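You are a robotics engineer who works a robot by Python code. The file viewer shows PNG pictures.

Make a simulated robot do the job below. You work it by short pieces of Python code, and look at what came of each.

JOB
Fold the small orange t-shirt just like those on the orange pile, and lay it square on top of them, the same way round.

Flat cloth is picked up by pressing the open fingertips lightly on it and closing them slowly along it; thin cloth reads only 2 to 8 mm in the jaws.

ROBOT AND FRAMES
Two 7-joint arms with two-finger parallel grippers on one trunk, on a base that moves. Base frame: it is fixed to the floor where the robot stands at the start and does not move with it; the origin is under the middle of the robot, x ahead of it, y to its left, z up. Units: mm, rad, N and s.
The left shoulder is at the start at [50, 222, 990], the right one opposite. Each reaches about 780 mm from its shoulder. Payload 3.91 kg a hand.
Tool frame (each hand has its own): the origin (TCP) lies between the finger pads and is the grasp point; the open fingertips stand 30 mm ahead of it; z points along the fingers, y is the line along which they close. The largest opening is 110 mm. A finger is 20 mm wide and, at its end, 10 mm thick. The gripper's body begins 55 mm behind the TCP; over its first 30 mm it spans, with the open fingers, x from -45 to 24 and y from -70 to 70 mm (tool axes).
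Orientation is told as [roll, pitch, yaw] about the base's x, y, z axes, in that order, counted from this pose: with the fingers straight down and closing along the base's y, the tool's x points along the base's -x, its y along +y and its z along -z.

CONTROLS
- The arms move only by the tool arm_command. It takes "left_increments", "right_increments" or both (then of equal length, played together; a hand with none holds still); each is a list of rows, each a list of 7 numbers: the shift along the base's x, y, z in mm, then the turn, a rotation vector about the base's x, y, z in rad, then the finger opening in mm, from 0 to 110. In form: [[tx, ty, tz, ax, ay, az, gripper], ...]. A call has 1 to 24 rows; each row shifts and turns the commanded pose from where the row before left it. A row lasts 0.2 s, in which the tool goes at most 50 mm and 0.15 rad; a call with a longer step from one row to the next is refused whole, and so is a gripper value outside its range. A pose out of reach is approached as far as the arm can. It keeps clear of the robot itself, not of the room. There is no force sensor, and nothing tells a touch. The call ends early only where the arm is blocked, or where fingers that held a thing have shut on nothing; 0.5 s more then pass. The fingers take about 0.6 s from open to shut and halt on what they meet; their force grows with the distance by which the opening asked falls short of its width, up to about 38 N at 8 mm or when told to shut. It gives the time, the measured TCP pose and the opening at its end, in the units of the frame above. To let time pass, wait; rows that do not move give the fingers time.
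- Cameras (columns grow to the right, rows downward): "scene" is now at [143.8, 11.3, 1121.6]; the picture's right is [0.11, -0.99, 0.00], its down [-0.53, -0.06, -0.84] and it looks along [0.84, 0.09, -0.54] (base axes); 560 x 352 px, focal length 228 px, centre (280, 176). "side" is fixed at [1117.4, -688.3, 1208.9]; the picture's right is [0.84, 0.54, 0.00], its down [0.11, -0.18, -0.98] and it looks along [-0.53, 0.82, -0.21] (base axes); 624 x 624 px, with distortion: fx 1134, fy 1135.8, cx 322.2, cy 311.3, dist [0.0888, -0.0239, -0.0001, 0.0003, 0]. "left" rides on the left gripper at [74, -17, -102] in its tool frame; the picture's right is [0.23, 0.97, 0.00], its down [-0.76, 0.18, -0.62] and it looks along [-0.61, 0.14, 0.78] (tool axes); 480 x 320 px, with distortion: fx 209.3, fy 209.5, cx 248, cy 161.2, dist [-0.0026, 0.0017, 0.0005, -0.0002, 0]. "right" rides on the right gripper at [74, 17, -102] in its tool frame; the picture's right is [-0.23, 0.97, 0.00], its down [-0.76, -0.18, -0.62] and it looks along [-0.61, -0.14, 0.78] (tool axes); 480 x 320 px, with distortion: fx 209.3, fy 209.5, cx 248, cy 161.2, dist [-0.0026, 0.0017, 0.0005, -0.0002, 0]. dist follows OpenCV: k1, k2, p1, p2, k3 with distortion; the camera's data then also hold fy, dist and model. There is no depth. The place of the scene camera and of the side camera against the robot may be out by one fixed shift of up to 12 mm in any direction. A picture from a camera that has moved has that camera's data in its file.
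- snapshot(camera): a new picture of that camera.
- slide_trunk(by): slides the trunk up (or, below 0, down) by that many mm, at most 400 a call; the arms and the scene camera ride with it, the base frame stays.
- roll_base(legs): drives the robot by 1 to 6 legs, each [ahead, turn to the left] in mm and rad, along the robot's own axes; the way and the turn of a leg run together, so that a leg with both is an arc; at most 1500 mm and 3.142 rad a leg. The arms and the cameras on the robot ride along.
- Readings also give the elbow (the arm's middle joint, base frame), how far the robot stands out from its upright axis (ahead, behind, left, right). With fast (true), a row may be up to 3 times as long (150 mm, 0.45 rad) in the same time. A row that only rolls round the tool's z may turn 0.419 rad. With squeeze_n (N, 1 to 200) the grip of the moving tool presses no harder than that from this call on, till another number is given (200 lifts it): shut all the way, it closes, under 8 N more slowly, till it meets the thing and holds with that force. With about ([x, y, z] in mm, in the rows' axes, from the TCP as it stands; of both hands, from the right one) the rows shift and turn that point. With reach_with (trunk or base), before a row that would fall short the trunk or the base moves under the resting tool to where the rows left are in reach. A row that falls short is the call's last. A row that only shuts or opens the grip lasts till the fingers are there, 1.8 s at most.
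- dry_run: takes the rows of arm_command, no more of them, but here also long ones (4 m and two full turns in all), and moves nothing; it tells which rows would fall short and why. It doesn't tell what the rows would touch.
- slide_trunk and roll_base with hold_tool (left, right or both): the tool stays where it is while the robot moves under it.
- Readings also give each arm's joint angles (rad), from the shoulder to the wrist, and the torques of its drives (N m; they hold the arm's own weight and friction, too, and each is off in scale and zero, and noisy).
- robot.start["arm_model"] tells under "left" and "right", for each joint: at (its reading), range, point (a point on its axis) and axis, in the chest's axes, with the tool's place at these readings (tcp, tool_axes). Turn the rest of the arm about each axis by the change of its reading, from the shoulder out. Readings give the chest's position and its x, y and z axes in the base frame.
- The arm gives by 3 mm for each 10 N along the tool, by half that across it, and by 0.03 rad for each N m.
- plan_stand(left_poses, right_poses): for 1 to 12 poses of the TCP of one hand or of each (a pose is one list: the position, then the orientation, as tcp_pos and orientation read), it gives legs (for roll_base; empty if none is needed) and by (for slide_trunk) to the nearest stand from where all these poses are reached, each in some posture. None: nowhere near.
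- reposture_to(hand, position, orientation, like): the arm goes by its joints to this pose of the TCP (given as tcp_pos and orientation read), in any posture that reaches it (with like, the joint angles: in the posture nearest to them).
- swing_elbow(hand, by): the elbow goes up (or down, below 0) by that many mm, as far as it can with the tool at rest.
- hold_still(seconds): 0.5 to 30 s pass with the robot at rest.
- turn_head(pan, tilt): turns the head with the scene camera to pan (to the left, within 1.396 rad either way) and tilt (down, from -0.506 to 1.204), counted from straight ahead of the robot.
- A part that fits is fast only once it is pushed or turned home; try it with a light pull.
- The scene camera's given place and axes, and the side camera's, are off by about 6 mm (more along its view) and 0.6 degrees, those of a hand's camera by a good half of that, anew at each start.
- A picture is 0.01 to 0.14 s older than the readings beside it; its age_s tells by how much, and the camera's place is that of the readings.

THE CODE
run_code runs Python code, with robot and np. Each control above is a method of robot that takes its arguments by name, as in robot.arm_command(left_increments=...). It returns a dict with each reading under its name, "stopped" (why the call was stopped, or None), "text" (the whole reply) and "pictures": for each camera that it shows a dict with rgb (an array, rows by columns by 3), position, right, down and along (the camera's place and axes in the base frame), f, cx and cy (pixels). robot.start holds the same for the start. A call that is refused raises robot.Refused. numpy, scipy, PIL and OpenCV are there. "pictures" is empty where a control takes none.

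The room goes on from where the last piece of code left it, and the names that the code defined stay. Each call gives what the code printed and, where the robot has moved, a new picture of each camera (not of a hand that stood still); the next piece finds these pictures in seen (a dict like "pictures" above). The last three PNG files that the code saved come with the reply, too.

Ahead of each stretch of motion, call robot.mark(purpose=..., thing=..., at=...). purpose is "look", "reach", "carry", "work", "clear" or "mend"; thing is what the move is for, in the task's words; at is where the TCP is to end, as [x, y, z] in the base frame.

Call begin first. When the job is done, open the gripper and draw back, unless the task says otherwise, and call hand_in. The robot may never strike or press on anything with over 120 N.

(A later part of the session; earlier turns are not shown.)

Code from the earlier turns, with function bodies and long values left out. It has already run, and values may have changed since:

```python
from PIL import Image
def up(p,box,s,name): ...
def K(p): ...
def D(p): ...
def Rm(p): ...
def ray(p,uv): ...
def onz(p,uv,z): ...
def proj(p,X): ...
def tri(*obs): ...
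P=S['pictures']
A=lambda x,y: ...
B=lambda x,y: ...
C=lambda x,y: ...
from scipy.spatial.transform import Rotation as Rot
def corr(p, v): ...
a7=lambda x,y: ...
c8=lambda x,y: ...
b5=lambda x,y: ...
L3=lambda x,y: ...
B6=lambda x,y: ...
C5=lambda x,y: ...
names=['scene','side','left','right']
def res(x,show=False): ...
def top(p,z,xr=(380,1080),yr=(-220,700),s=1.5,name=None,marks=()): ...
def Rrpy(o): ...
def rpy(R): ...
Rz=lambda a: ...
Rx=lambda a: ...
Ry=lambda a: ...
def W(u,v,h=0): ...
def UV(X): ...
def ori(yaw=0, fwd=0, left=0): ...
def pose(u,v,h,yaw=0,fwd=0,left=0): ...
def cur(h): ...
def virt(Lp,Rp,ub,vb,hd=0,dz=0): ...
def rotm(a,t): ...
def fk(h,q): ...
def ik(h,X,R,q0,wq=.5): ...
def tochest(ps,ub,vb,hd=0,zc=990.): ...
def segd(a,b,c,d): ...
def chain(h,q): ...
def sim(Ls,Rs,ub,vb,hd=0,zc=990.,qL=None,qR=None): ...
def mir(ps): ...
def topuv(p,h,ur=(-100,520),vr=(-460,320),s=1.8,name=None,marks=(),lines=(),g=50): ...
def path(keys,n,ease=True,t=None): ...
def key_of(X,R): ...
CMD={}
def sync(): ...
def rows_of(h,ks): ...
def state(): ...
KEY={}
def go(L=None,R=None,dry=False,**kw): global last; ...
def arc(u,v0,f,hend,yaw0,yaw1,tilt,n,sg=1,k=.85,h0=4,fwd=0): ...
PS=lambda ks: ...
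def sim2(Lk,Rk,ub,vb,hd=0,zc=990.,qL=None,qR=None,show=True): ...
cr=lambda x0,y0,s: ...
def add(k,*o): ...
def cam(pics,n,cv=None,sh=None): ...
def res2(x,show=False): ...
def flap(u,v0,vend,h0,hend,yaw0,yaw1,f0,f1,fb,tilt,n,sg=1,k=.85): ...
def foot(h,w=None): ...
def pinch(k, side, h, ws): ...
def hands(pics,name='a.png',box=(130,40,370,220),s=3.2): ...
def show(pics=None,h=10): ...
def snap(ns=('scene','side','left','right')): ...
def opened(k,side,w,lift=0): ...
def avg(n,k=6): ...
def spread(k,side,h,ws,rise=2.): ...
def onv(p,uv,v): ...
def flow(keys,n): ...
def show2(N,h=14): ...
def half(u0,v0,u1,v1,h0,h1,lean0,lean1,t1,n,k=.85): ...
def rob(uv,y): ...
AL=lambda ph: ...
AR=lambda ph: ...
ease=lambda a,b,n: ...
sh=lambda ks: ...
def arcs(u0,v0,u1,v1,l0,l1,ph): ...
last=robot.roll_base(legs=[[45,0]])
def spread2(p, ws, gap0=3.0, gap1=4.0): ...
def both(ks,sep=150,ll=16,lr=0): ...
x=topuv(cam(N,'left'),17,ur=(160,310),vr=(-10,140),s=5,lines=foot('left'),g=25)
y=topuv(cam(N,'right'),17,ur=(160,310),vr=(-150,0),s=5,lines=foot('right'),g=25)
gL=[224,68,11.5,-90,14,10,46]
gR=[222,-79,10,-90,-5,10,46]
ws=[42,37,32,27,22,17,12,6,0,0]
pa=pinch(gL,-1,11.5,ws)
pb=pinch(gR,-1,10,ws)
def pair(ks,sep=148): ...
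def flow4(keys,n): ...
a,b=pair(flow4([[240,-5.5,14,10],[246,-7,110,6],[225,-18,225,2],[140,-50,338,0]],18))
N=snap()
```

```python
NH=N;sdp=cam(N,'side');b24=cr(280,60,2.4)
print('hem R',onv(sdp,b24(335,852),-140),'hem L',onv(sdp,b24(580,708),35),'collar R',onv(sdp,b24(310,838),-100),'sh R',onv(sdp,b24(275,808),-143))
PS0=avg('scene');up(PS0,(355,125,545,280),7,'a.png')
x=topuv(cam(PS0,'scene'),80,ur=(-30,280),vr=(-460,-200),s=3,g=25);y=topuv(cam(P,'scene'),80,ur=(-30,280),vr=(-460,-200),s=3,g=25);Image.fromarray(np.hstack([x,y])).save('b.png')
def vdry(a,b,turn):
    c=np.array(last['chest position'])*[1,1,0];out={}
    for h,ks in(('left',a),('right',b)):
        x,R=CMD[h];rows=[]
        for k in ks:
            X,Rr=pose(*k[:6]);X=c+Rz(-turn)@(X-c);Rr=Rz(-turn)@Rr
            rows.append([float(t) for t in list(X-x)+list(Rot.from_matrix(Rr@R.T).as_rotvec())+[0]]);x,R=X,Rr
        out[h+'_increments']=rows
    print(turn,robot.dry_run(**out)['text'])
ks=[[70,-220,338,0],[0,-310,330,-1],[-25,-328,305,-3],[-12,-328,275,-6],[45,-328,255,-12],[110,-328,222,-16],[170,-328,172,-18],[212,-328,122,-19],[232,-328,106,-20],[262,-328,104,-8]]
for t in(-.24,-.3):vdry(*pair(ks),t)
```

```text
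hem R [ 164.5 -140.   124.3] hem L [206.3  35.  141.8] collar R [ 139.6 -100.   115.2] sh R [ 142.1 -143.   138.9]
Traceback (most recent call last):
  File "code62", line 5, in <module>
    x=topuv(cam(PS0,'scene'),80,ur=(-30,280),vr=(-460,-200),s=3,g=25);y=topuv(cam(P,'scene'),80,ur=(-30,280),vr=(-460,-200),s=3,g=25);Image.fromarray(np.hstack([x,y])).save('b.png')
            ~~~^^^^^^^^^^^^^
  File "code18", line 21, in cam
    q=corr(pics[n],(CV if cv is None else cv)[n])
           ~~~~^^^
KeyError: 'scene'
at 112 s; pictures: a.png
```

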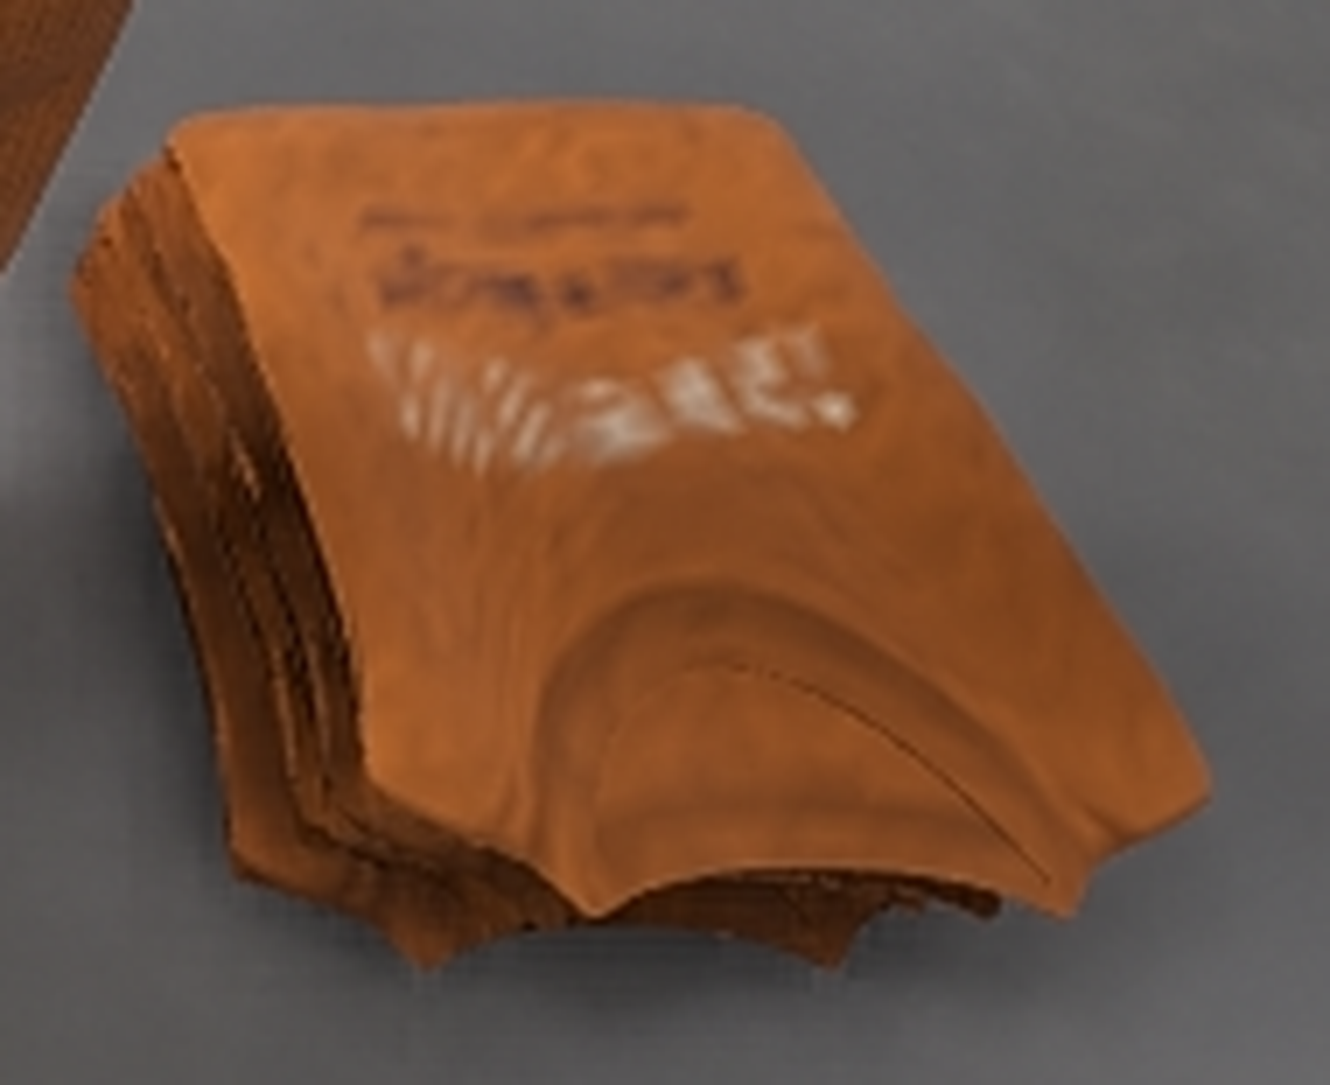

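```python
PS0={'scene':PS0}
x=topuv(cam(PS0,'scene'),80,ur=(-30,280),vr=(-460,-200),s=3,g=25);y=topuv(cam(P,'scene'),80,ur=(-30,280),vr=(-460,-200),s=3,g=25);Image.fromarray(np.hstack([x,y])).save('b.png')
def vdry(a,b,turn):
    c=np.array(last['chest position'])*[1,1,0];out={}
    for h,ks in(('left',a),('right',b)):
        x,R=CMD[h];rows=[]
        for k in ks:
            X,Rr=pose(*k[:6]);X=c+Rz(-turn)@(X-c);Rr=Rz(-turn)@Rr
            rows.append([float(t) for t in list(X-x)+list(Rot.from_matrix(Rr@R.T).as_rotvec())+[0]]);x,R=X,Rr
        out[h+'_increments']=rows
    print(turn,robot.dry_run(**out)['text'])
ks=[[70,-220,338,0],[0,-310,330,-1],[-25,-328,305,-3],[-12,-328,275,-6],[45,-328,255,-12],[110,-328,222,-16],[170,-328,172,-18],[212,-328,122,-19],[232,-328,106,-20],[262,-328,104,-8]]
for t in(-.24,-.3):vdry(*pair(ks),t)
```

```text
-0.24 left hand would fall short: row 1, 2, 3, 4 (row 1: the arm would meet the robot's body; short by 17.0 mm and 0.035 rad; another posture of the arm reaches the last pose; with reach_with the robot looks for a place from which the rows are in reach)
-0.3 left hand would fall short: row 1, 2, 3, 4 (row 1: the arm would meet the robot's body; short by 12.0 mm and 0.035 rad; another posture of the arm reaches the last pose; with reach_with the robot looks for a place from which the rows are in reach)
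at 112 s; pictures: scene, side, b.png
```

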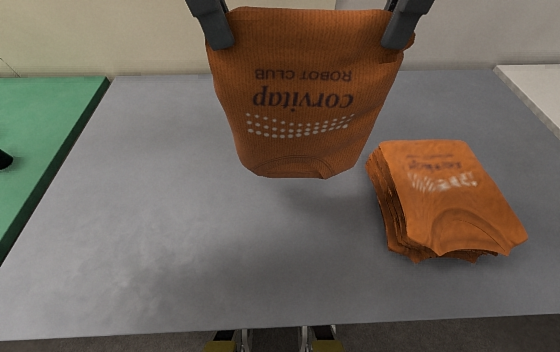

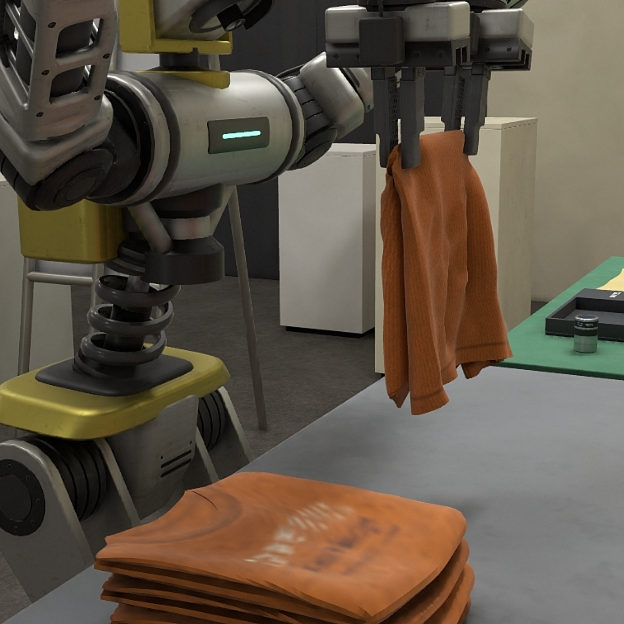

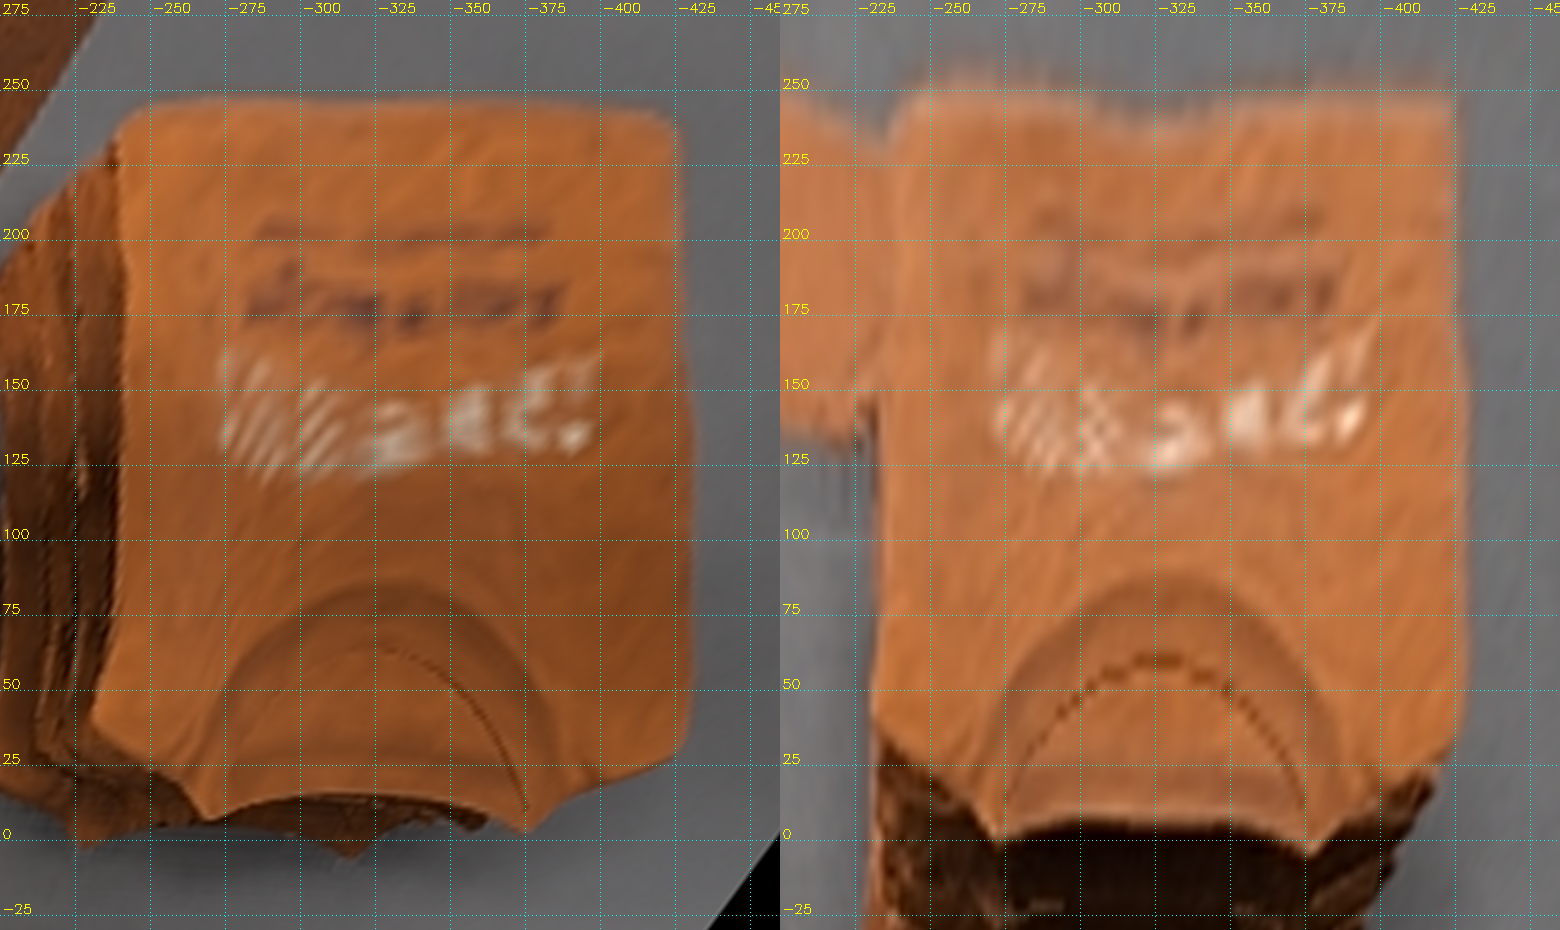

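```python
def vdry(a,b,turn,back=0,dz=0):
    c=np.array(last['chest position'])*[1,1,0];h0=last['robot x, y, heading'][2];c2=c-back*Rz(h0+turn/2)@[1,0,0]+[0,0,dz];out={}
    for h,ks in(('left',a),('right',b)):
        x,R=CMD[h];rows=[]
        for k in ks:
            X,Rr=pose(*k[:6]);X=c+Rz(-turn)@(X-c2);Rr=Rz(-turn)@Rr
            rows.append([float(t) for t in list(X-x)+list(Rot.from_matrix(Rr@R.T).as_rotvec())+[0]]);x,R=X,Rr
        out[h+'_increments']=rows
    print(turn,back,dz,robot.dry_run(**out)['text'][:260].replace('; another posture of the arm reaches the last pose; with reach_with the robot looks for a place from which the rows are in reach',''))
def KS(t,tf=-18): return [[80,-220,338,t/2],[10,-300,335,t],[-42,-329,318,t],[-42,-329,275,t],[30,-329,258,t],[105,-329,222,t],[170,-329,172,tf],[212,-329,122,tf],[230,-329,106,tf],[262,-329,104,-4]]
for turn,back,dz,t in((-.3,0,0,-15),(-.3,0,0,-25),(-.3,0,80,-15),(-.3,0,80,-25),(-.3,30,0,-15),(-.3,30,60,-15),(-.4,0,80,-20),(-.2,0,80,-20),(-.2,30,60,-20)):
    print(t,end=' ');vdry(*pair(KS(t)),turn,back,dz)
```

```text
-15 -0.3 0 0 every row is in reach
-25 -0.3 0 0 every row is in reach
-15 -0.3 0 80 every row is in reach
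-25 -0.3 0 80 every row is in reach
-15 -0.3 30 0 every row is in reach
-15 -0.3 30 60 right hand would fall short: row 9 (row 9: the arm is stretched; short by 6.0 mm and 0.0 rad)
-20 -0.4 0 80 every row is in reach
-20 -0.2 0 80 every row is in reach
-20 -0.2 30 60 left hand would fall short: row 9 (row 9: joint 2 at its end (1 is at the shoulder); short by 13.0 mm and 0.0 rad)
at 112 s; pictures: scene, side
```

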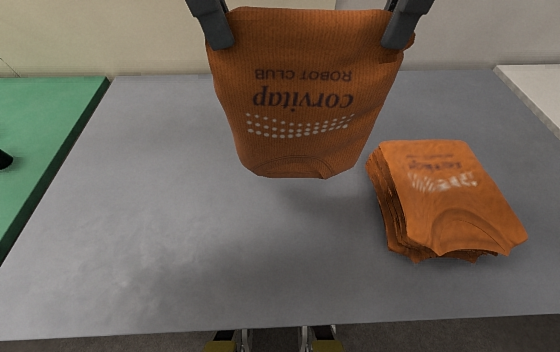

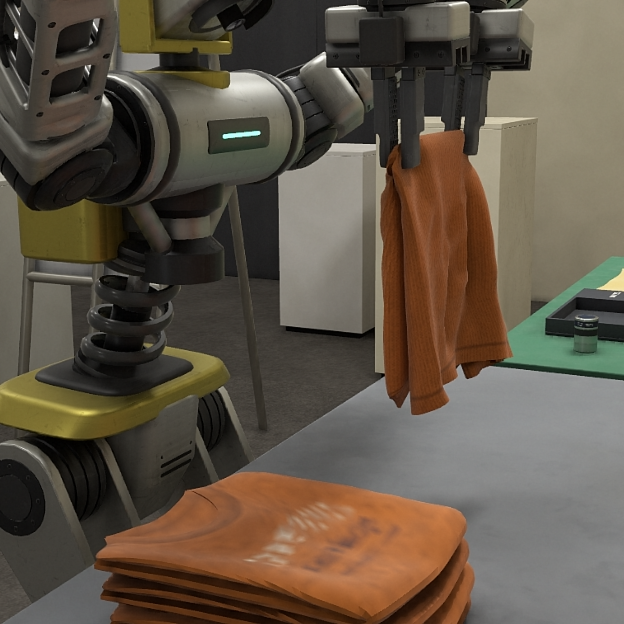

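```python
state()
N=snap()
print(N.keys())
from PIL import Image
Image.fromarray(N['side']['rgb']).save('s_side.png')
Image.fromarray(N['scene']['rgb']).resize((1120,704)).save('s_scene.png')
```

```text
left key [141.4  24.5 338.2 -90.   13.9   0.3] w 8.4 err [0.2 0.5 0.2] q [2.271, 0.571, -1.674, 1.918, 2.257, -1.398, -0.199] tq [9.88, -0.63, 4.91, -3.72, 0.1, 0.08, -0.02] elb [ 69. 355. 521.]
right key [ 139.1 -124.   337.8  -90.    -5.1    0.2] w 8.4 err [-0.  -0.  -0.2] q [2.327, 0.679, -1.744, 1.936, -0.888, 1.576, -0.372] tq [7.39, -1.98, 6.65, -2.52, -0.02, -0.04, -0.16] elb [  19. -404.  519.]
dict_keys(['scene', 'side', 'left', 'right'])
at 112 s; pictures: s_side.png, s_scene.png
```

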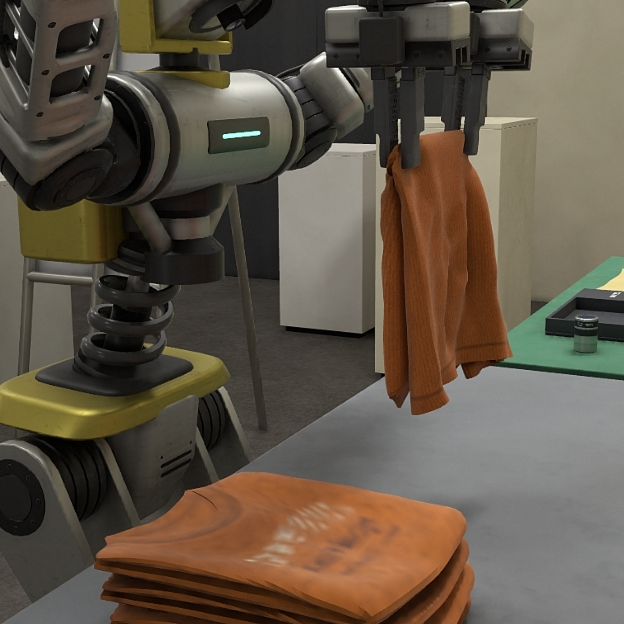

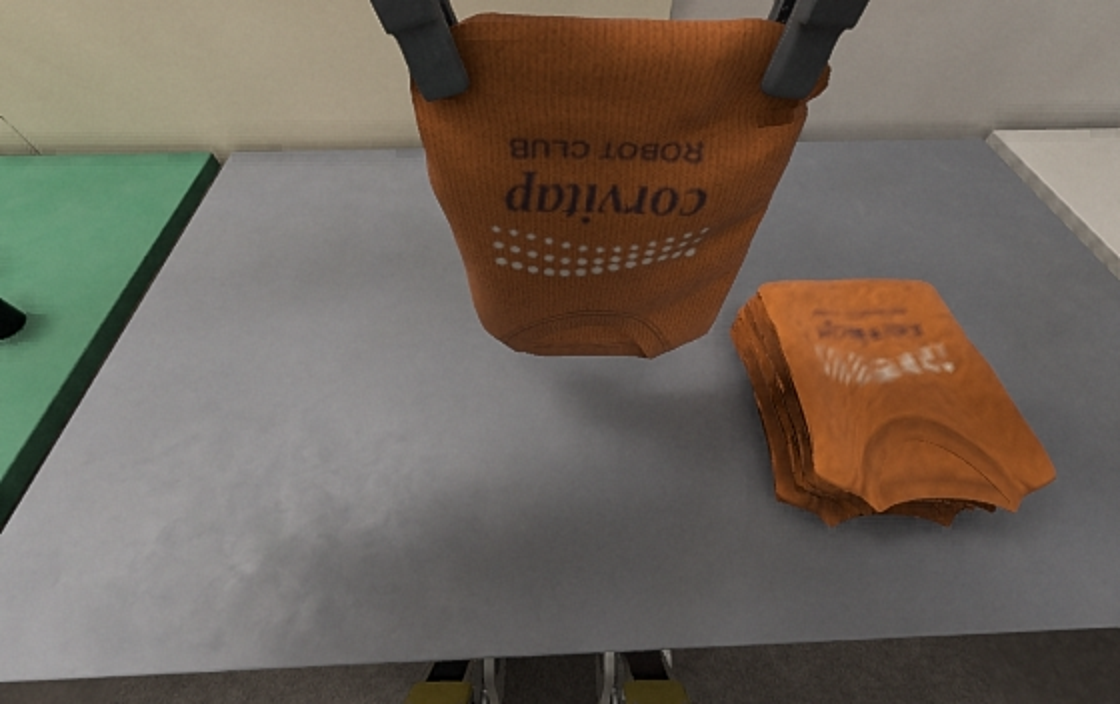

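```python
robot.mark(purpose="carry",thing="small orange t-shirt",at=[float(t) for t in W(-42,-329-74,305)])
last=robot.roll_base(legs=[[0,-0.3]]);sync()
print(last['stopped'],last['robot x, y, heading'])
for h in('left','right'):KEY[h]=np.r_[key_of(*CMD[h]),0]
state()
N=snap()
topuv(cam(N,'scene'),82,(-100,320),(-520,-120),2.2,'t.png')
```

```text
stopped in leg 1: the robot was blocked (the scanner: something stands in the base's way); the commanded pose is now the measured one [299.4, 251.8, -0.011]
left key [142.4 -10.4 337.9 -95.8  13.8   0.3] w 8.4 err [0. 0. 0.] q [2.269, 0.571, -1.676, 1.918, 2.257, -1.398, -0.199] tq [10.41, -0.1, 4.78, -3.48, 0.01, 0.15, 0.0] elb [104. 326. 520.]
right key [ 124.3 -157.8  337.9  -95.9   -5.1    0.2] w 8.4 err [0. 0. 0.] q [2.327, 0.679, -1.744, 1.936, -0.887, 1.578, -0.372] tq [7.58, -1.73, 6.55, -2.51, -0.16, -0.13, -0.16] elb [ -24. -424.  519.]
at 116 s; pictures: scene, right, left, side, t.png
```

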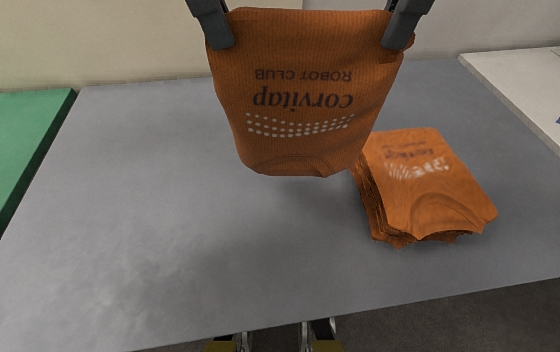

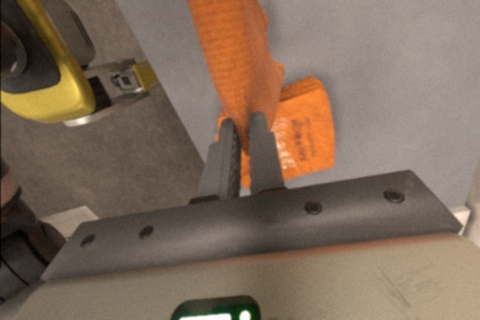

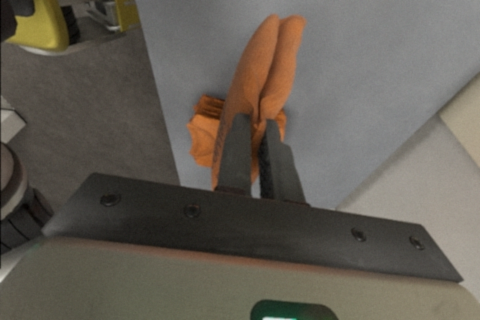

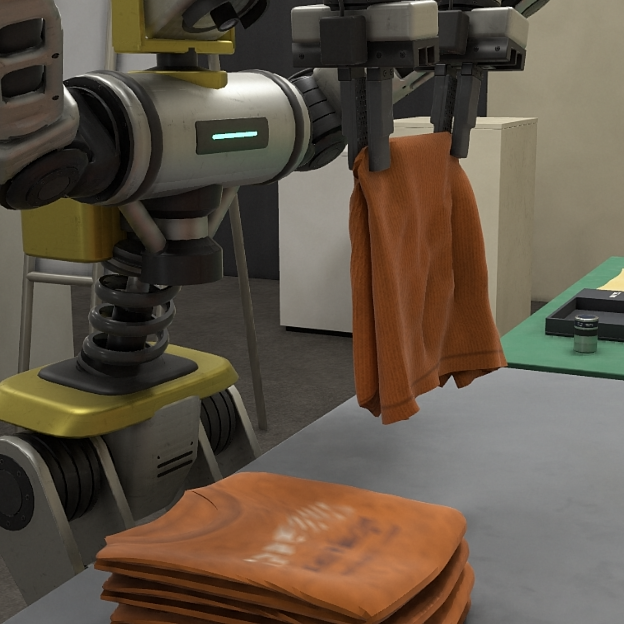

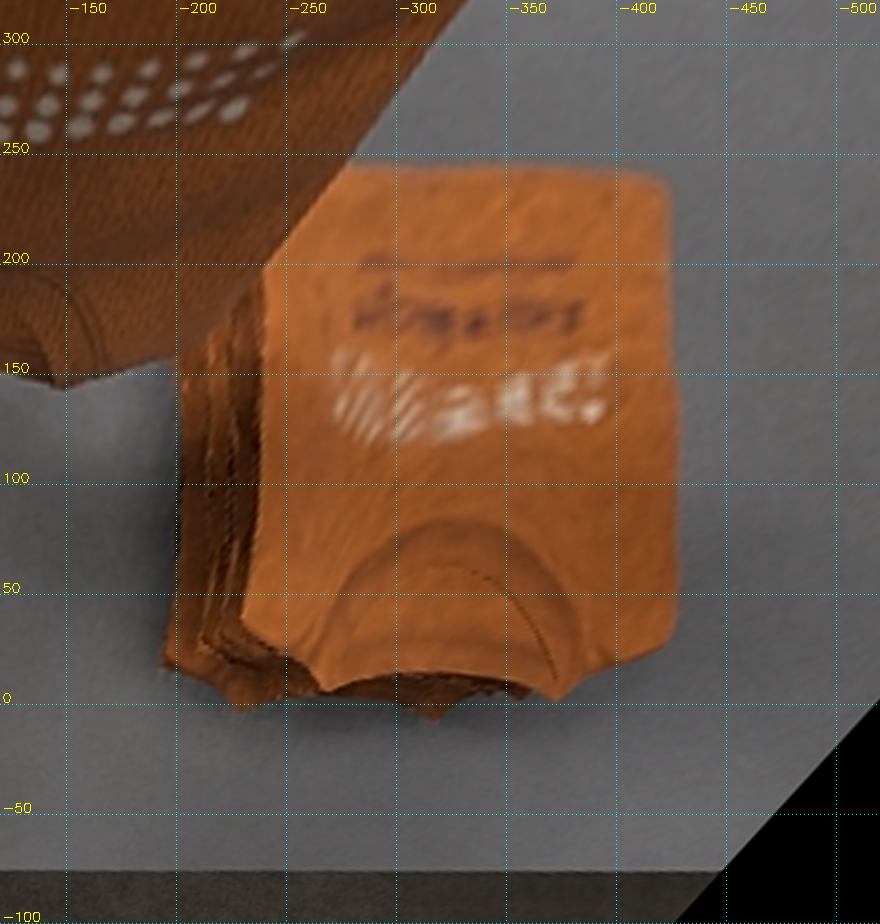

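```python
print(last['text'][:1800])
def start_pair():
    l=key_of(*CMD['left']);r=key_of(*CMD['right']);return l,r
for t in(-15,-25,-35):
    ks=KS(t);a,b=pair(ks)
    for turn,back,dz in((0,0,0),(0,0,60),(0,0,-60),(-0.1,30,0),(-0.2,40,0),(-0.2,70,0),(-0.35,70,0)):
        print(t,end=' ');vdry(a,b,turn,back,dz)
```

```text
time_s: 115.6
left_tcp_pos: [637.9, 295.2, 1162.0]
left_orientation: [0.005, -0.241, -1.546]
left_width: 8.4
left_joint angles: [2.269, 0.571, -1.676, 1.918, 2.257, -1.398, -0.199]
left_joint torques: [10.41, -0.1, 4.78, -3.48, 0.01, 0.15, 0.0]
left_elbow: [558.0, 617.0, 1315.0]
right_tcp_pos: [639.0, 136.9, 1162.8]
right_orientation: [0.003, 0.089, -1.546]
right_width: 8.4
right_joint angles: [2.327, 0.679, -1.744, 1.936, -0.887, 1.578, -0.372]
right_joint torques: [7.58, -1.73, 6.55, -2.51, -0.16, -0.13, -0.16]
right_elbow: [526.0, -143.0, 1314.0]
trunk travel left (down, up): [-391.0, 91.0]
robot x, y, heading: [299.4, 251.8, -0.011]
stands out: [400.0, 290.0, 430.0, 460.0]
chest position: [301.5, 253.7, 1149.2]
chest axes: [[0.9999, -0.0127, 0.0], [0.0127, 0.9999, 0.0], [0.0, 0.0, 1.0]]
head pan, tilt: [0.0, 0.998]
stopped in leg 1: the robot was blocked (the scanner: something stands in the base's way); the commanded pose is now the measured one
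-15 0 0 0 left hand would fall short: row 9 (row 9: joint 2 at its end (1 is at the shoulder); short by 11.0 mm and 0.0 rad)
right hand would 
-15 0 0 60 left hand would fall short: row 9, 10 (row 9: joint 2 at its end (1 is at the shoulder); short by 23.0 mm and 0.0 rad)
right hand wo
-15 0 0 -60 left hand would fall short: row 3, 9 (row 3: the arm would meet the robot's body; short by 10.0 mm and 0.0 rad)
right hand would fal
-15 -0.1 30 0 every row is in reach
-15 -0.2 40 0 right hand would fall short: row 9 (row 9: the arm is stretched; short by 11.0 mm and 0.0 rad)
-15 -0.2 70 0 left hand would fall short: row 9, 10 (row 9: the arm is stretched; short by 25.0 mm and 0.0 rad)
right hand would fall short: row 8
-15 -0.35 70 0 right hand would fall short: row 7, 8, 9, 10 (row 7: joint 4 at its end (1 is at the shoulder); short by 19.0 mm and 0.017 rad; no clear posture reaches the last pose from here; it does with the base 100.0 mm ahead and 0.0 to the left; with reach_with the robo
-25 0 0 0 left hand would fall short: row 9 (row 9: joint 2 at its end (1 is at the shoulder); short by 13.0 mm and 0.0 rad)
right hand would 
-25 0 0 60 left hand would fall short: row 9, 10 (row 9: joint 2 at its end (1 is at the shoulder); short by 23.0 mm and 0.0 rad)
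right hand wo
-25 0 0 -60 left hand would fall short: row 9 (row 9: joint 2 at its end (1 is at the shoulder); short by 10.0 mm and 0.0 rad)
right hand would 
-25 -0.1 30 0 every row is in reach
-25 -0.2 40 0 right hand would fall short: row 9 (row 9: the arm is stretched; short by 11.0 mm and 0.0 rad)
-25 -0.2 70 0 left hand would fall short: row 9, 10 (row 9: the arm is stretched; short by 26.0 mm and 0.0 rad)
right hand would fall short: row 8
-25 -0.35 70 0 right hand would fall short: row 7, 8, 9, 10 (row 7: joint 6 at its end (1 is at the shoulder); short by 35.0 mm and 0.052 rad; no clear posture reaches the last pose from here; it does with the base 100.0 mm ahead and 0.0 to the left; with reach_with the robo
-35 0 0 0 left hand would fall short: row 9 (row 9: joint 2 at its end (1 is at the shoulder); short by 11.0 mm and 0.0 rad)
right hand would 
-35 0 0 60 left hand would fall short: row 9, 10 (row 9: joint 2 at its end (1 is at the shoulder); short by 23.0 mm and 0.0 rad)
right hand wo
-35 0 0 -60 left hand would fall short: row 9 (row 9: joint 2 at its end (1 is at the shoulder); short by 10.0 mm and 0.0 rad)
right hand would 
-35 -0.1 30 0 right hand would fall short: row 3 (row 3: joint 3, 6 at its end (1 is at the shoulder); short by 42.0 mm and 0.0 rad)
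-35 -0.2 40 0 right hand would fall short: row 9 (row 9: the arm is stretched; short by 11.0 mm and 0.0 rad)
-35 -0.2 70 0 left hand would fall short: row 9, 10 (row 9: the arm is stretched; short by 26.0 mm and 0.0 rad)
right hand would fall short: row 8
-35 -0.35 70 0 right hand would fall short: row 2, 6, 7, 8, 9, 10 (row 2: joint 3, 6 at its end (1 is at the shoulder); short by 4.0 mm and 0.017 rad; no clear posture reaches the last pose from here; it does with the base 100.0 mm ahead and 0.0 to the left; with reach_with
at 116 s; pictures: scene, side
```

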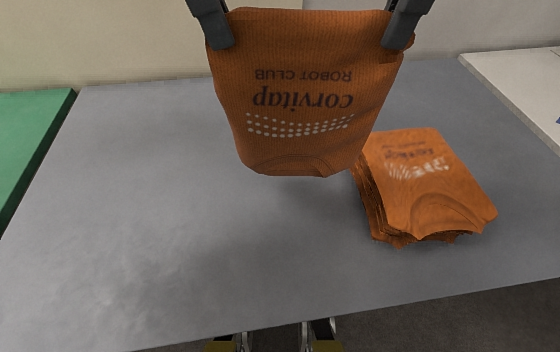

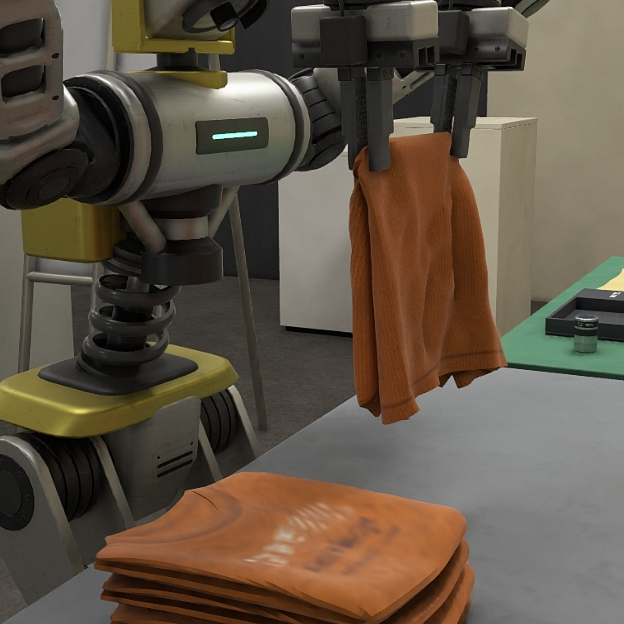

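```python
def pair2(ks,sep=148,ll=14,lr=-5):
    return [np.array([k[0]+1,k[1]+sep/2,k[2],-90,ll,k[3],0.]) for k in ks],[np.array([k[0]-1,k[1]-sep/2,k[2],-90,lr,k[3],0.]) for k in ks]
def vdry2(a,b,turn=0,back=0,dz=0):
    c=np.array(last['chest position'])*[1,1,0];h0=last['robot x, y, heading'][2];c2=c-back*Rz(h0+turn/2)@[1,0,0]+[0,0,dz];out={}
    for h,ks in(('left',a),('right',b)):
        x,R=CMD[h];rows=[]
        for k in ks:
            X,Rr=pose(*k[:6]);X=c+Rz(-turn)@(X-c2);Rr=Rz(-turn)@Rr
            rows.append([float(t) for t in list(X-x)+list(Rot.from_matrix(Rr@R.T).as_rotvec())+[0]]);x,R=X,Rr
        out[h+'_increments']=rows
    t=robot.dry_run(**out)['text'].replace('; another posture of the arm reaches the last pose','').replace('; with reach_with the robot looks for a place from which the rows are in reach','').replace(' (1 is at the shoulder)','').replace(' would fall short','').replace('\n',' | ')
    return t[:420]
for dz in(0,-30,-60):
  for ll,lr in((14,-5),(20,0),(25,5)):
    for tf in(-18,-10):
        a,b=pair2(KS(-20,tf),148,ll,lr);print(dz,ll,lr,tf,vdry2(a,b,0,0,dz))
```

```text
0 14 -5 -18 left hand: row 9 (row 9: joint 2 at its end; short by 11.0 mm and 0.0 rad) | right hand: row 2, 3, 4, 5 (row 2: joint 1, 3, 6 at its end; short by 4.0 mm and 0.0 rad)
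0 14 -5 -10 right hand: row 2, 3, 4, 5 (row 2: joint 1, 3, 6 at its end; short by 4.0 mm and 0.0 rad)
0 20 0 -18 right hand: row 3, 4, 5 (row 3: joint 1, 3, 6 at its end; short by 63.0 mm and 0.0 rad)
0 20 0 -10 right hand: row 3, 4, 5 (row 3: joint 1, 3, 6 at its end; short by 63.0 mm and 0.0 rad)
0 25 5 -18 right hand: row 3, 4, 5 (row 3: joint 1, 3, 6 at its end; short by 61.0 mm and 0.0 rad)
0 25 5 -10 right hand: row 3, 4, 5 (row 3: joint 1, 3, 6 at its end; short by 61.0 mm and 0.0 rad)
-30 14 -5 -18 left hand: row 9 (row 9: joint 2 at its end; short by 10.0 mm and 0.0 rad) | right hand: row 2, 3, 4, 5 (row 2: joint 1, 6 at its end; short by 18.0 mm and 0.035 rad)
-30 14 -5 -10 right hand: row 2, 3, 4, 5 (row 2: joint 1, 6 at its end; short by 18.0 mm and 0.035 rad)
-30 20 0 -18 right hand: row 2, 3, 4, 5 (row 2: joint 1, 6 at its end; short by 18.0 mm and 0.035 rad)
-30 20 0 -10 right hand: row 2, 3, 4, 5 (row 2: joint 1, 6 at its end; short by 18.0 mm and 0.035 rad)
-30 25 5 -18 right hand: row 2, 3, 4, 5 (row 2: joint 1, 6 at its end; short by 17.0 mm and 0.035 rad)
-30 25 5 -10 right hand: row 2, 3, 4, 5 (row 2: joint 1, 6 at its end; short by 17.0 mm and 0.035 rad)
-60 14 -5 -18 left hand: row 9 (row 9: joint 2 at its end; short by 10.0 mm and 0.0 rad) | right hand: row 2, 3, 4, 5 (row 2: joint 1, 6 at its end; short by 35.0 mm and 0.052 rad)
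-60 14 -5 -10 right hand: row 2, 3, 4, 5 (row 2: joint 1, 6 at its end; short by 35.0 mm and 0.052 rad)
-60 20 0 -18 right hand: row 2, 3, 4, 5 (row 2: joint 1, 6 at its end; short by 36.0 mm and 0.052 rad)
-60 20 0 -10 right hand: row 2, 3, 4, 5 (row 2: joint 1, 6 at its end; short by 36.0 mm and 0.052 rad)
-60 25 5 -18 right hand: row 2, 3, 4, 5 (row 2: joint 1, 6 at its end; short by 36.0 mm and 0.052 rad)
-60 25 5 -10 right hand: row 2, 3, 4, 5 (row 2: joint 1, 6 at its end; short by 36.0 mm and 0.052 rad)
at 116 s; pictures: scene, side
```

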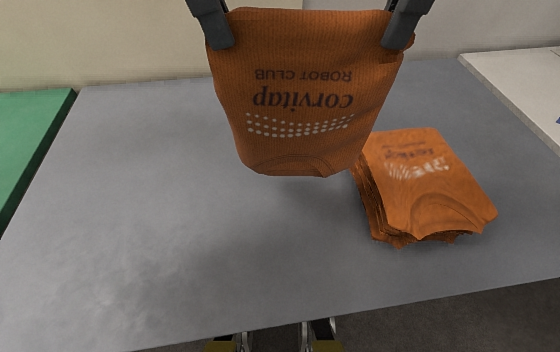

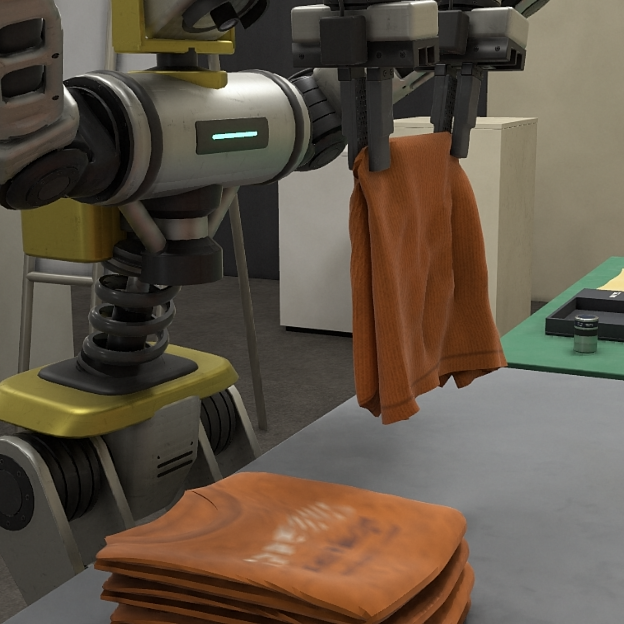

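```python
import re
def KS2(un,t,tf): return [[70,-220,338,t/2],[0,-300,335,t],[un,-329,318,t],[un,-329,275,t],[30,-329,258,t],[105,-329,222,t],[170,-329,172,tf],[212,-329,122,tf],[230,-329,106,tf],[262,-329,104,-4]]
for turn,back,dz in((-0.05,25,0),(-0.05,40,0),(-0.1,30,0),(-0.1,40,0),(-0.1,50,0),(-0.15,35,0),(-0.1,40,-40),(-0.1,30,30),(0,30,0)):
    for un,t,tf in((-58,-20,-14),(-58,-12,-12),(-58,-28,-14)):
        a,b=pair2(KS2(un,t,tf));print((turn,back,dz),(un,t,tf),vdry2(a,b,turn,back,dz)[:250])
N=snap()
up(N['side'],(320,280,540,450),5,'a.png')
up(N['scene'],(200,100,400,200),5,'b.png')
```

```text
(-0.05, 25, 0) (-58, -20, -14) right hand: row 3, 4 (row 3: joint 1, 3, 6 at its end; short by 35.0 mm and 0.0 rad)
(-0.05, 25, 0) (-58, -12, -12) right hand: row 3, 4 (row 3: joint 1, 6 at its end; short by 39.0 mm and 0.0 rad)
(-0.05, 25, 0) (-58, -28, -14) right hand: row 3, 4 (row 3: joint 3, 6 at its end; short by 52.0 mm and 0.0 rad)
(-0.05, 40, 0) (-58, -20, -14) left hand: row 9, 10 (row 9: joint 2 at its end; short by 23.0 mm and 0.0 rad; no clear posture reaches the last pose from here; it does with the base 100.0 mm ahead and 0.0 to the left; it does with the tool turned by [0.105, -0.506, 0.122] rad abou
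(-0.05, 40, 0) (-58, -12, -12) left hand: row 9, 10 (row 9: joint 2 at its end; short by 13.0 mm and 0.0 rad; no clear posture reaches the last pose from here; it does with the base 100.0 mm ahead and 0.0 to the left; it does with the tool turned by [0.105, -0.506, 0.122] rad abou
(-0.05, 40, 0) (-58, -28, -14) left hand: row 9, 10 (row 9: joint 2 at its end; short by 23.0 mm and 0.0 rad; no clear posture reaches the last pose from here; it does with the base 100.0 mm ahead and 0.0 to the left; it does with the tool turned by [0.105, -0.506, 0.122] rad abou
(-0.1, 30, 0) (-58, -20, -14) right hand: row 3 (row 3: joint 3, 6 at its end; short by 8.0 mm and 0.0 rad)
(-0.1, 30, 0) (-58, -12, -12) right hand: row 3 (row 3: joint 1, 6 at its end; short by 10.0 mm and 0.0 rad)
(-0.1, 30, 0) (-58, -28, -14) right hand: row 3 (row 3: joint 3, 6 at its end; short by 22.0 mm and 0.0 rad)
(-0.1, 40, 0) (-58, -20, -14) every row is in reach
(-0.1, 40, 0) (-58, -12, -12) every row is in reach
(-0.1, 40, 0) (-58, -28, -14) right hand: row 3 (row 3: joint 3, 6 at its end; short by 15.0 mm and 0.0 rad)
(-0.1, 50, 0) (-58, -20, -14) left hand: row 9, 10 (row 9: joint 2 at its end; short by 13.0 mm and 0.0 rad; no clear posture reaches the last pose from here; it does with the base 100.0 mm ahead and 0.0 to the left; it does with the tool turned by [-0.14, -0.209, 0.052] rad abou
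(-0.1, 50, 0) (-58, -12, -12) left hand: row 9, 10 (row 9: joint 2 at its end; short by 5.0 mm and 0.0 rad; no clear posture reaches the last pose from here; it does with the base 100.0 mm ahead and 0.0 to the left; it does with the tool turned by [-0.14, -0.209, 0.052] rad about
(-0.1, 50, 0) (-58, -28, -14) left hand: row 9, 10 (row 9: joint 2 at its end; short by 13.0 mm and 0.0 rad; no clear posture reaches the last pose from here; it does with the base 100.0 mm ahead and 0.0 to the left; it does with the tool turned by [-0.14, -0.209, 0.052] rad abou
(-0.15, 35, 0) (-58, -20, -14) every row is in reach
(-0.15, 35, 0) (-58, -12, -12) every row is in reach
(-0.15, 35, 0) (-58, -28, -14) every row is in reach
(-0.1, 40, -40) (-58, -20, -14) right hand: row 3 (row 3: joint 3, 6 at its end; short by 23.0 mm and 0.0 rad)
(-0.1, 40, -40) (-58, -12, -12) right hand: row 3 (row 3: joint 1, 6 at its end; short by 18.0 mm and 0.0 rad)
(-0.1, 40, -40) (-58, -28, -14) right hand: row 2, 3, 4 (row 2: joint 3, 6 at its end; short by 4.0 mm and 0.017 rad)
(-0.1, 30, 30) (-58, -20, -14) every row is in reach
(-0.1, 30, 30) (-58, -12, -12) every row is in reach
(-0.1, 30, 30) (-58, -28, -14) every row is in reach
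(0, 30, 0) (-58, -20, -14) left hand: row 8, 9, 10 (row 8: joint 2 at its end; short by 16.0 mm and 0.0 rad; no clear posture reaches the last pose from here; it does with the base 100.0 mm ahead and 0.0 to the left; it does with the tool turned by [0.07, -0.506, 0.122] rad ab
(0, 30, 0) (-58, -12, -12) left hand: row 8, 9, 10 (row 8: joint 2 at its end; short by 6.0 mm and 0.0 rad; no clear posture reaches the last pose from here; it does with the base 100.0 mm ahead and 0.0 to the left; it does with the tool turned by [0.07, -0.506, 0.122] rad abo
(0, 30, 0) (-58, -28, -14) left hand: row 8, 9, 10 (row 8: joint 2 at its end; short by 17.0 mm and 0.0 rad; no clear posture reaches the last pose from here; it does with the base 100.0 mm ahead and 0.0 to the left; it does with the tool turned by [0.07, -0.506, 0.122] rad ab
at 116 s; pictures: scene, side, a.png, b.png
```

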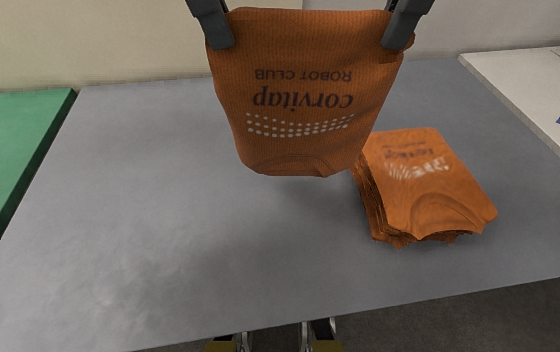

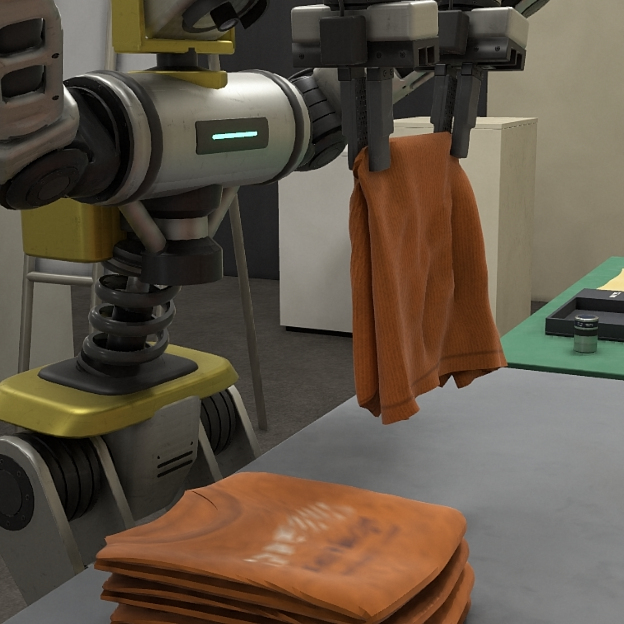

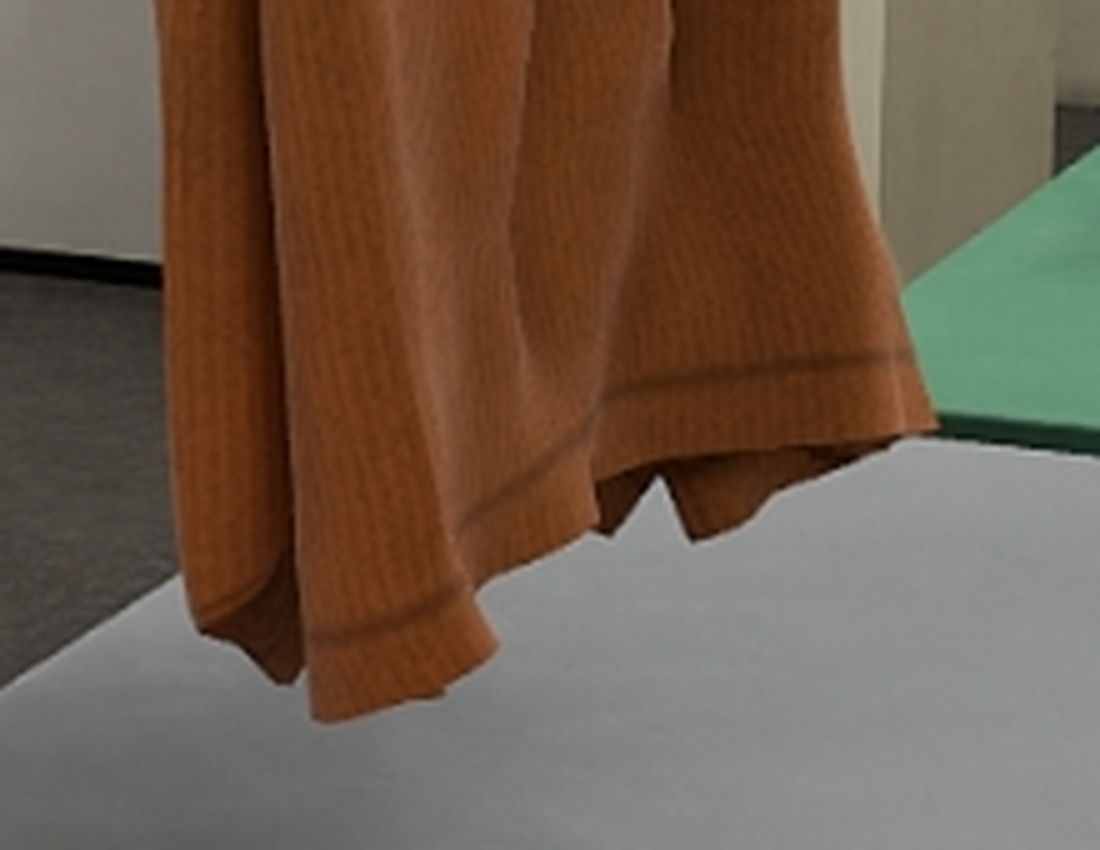

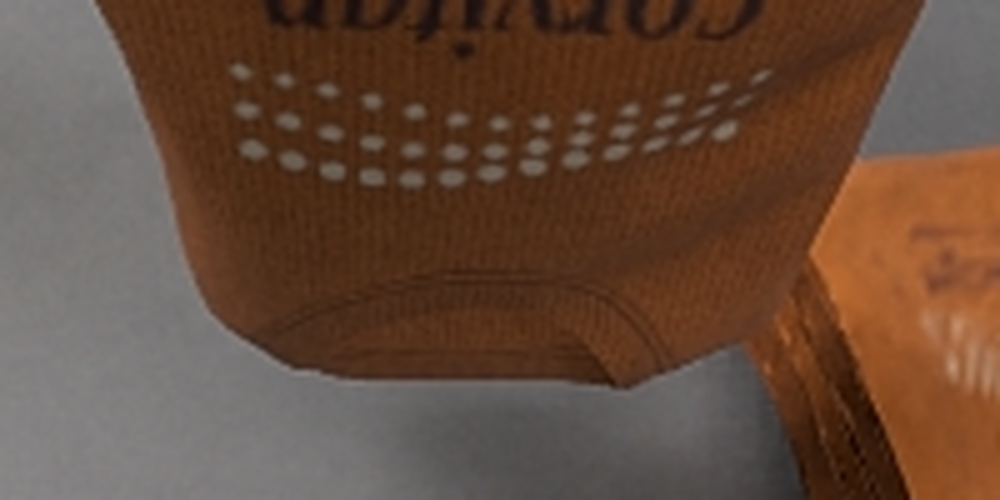

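```python
S=robot.start['pictures']
up(S['scene'],None,2,'a.png')
Image.fromarray(np.hstack([S['left']['rgb'],S['right']['rgb']])).resize((1440,480)).save('b.png')
Image.fromarray(np.hstack([N['left']['rgb'],N['right']['rgb']])).resize((1440,480)).save('c.png')
print(robot.start['stands out'] if 'stands out' in robot.start else None)
```

```text
[450.0, 290.0, 510.0, 290.0]
at 116 s; pictures: a.png, b.png, c.png
```

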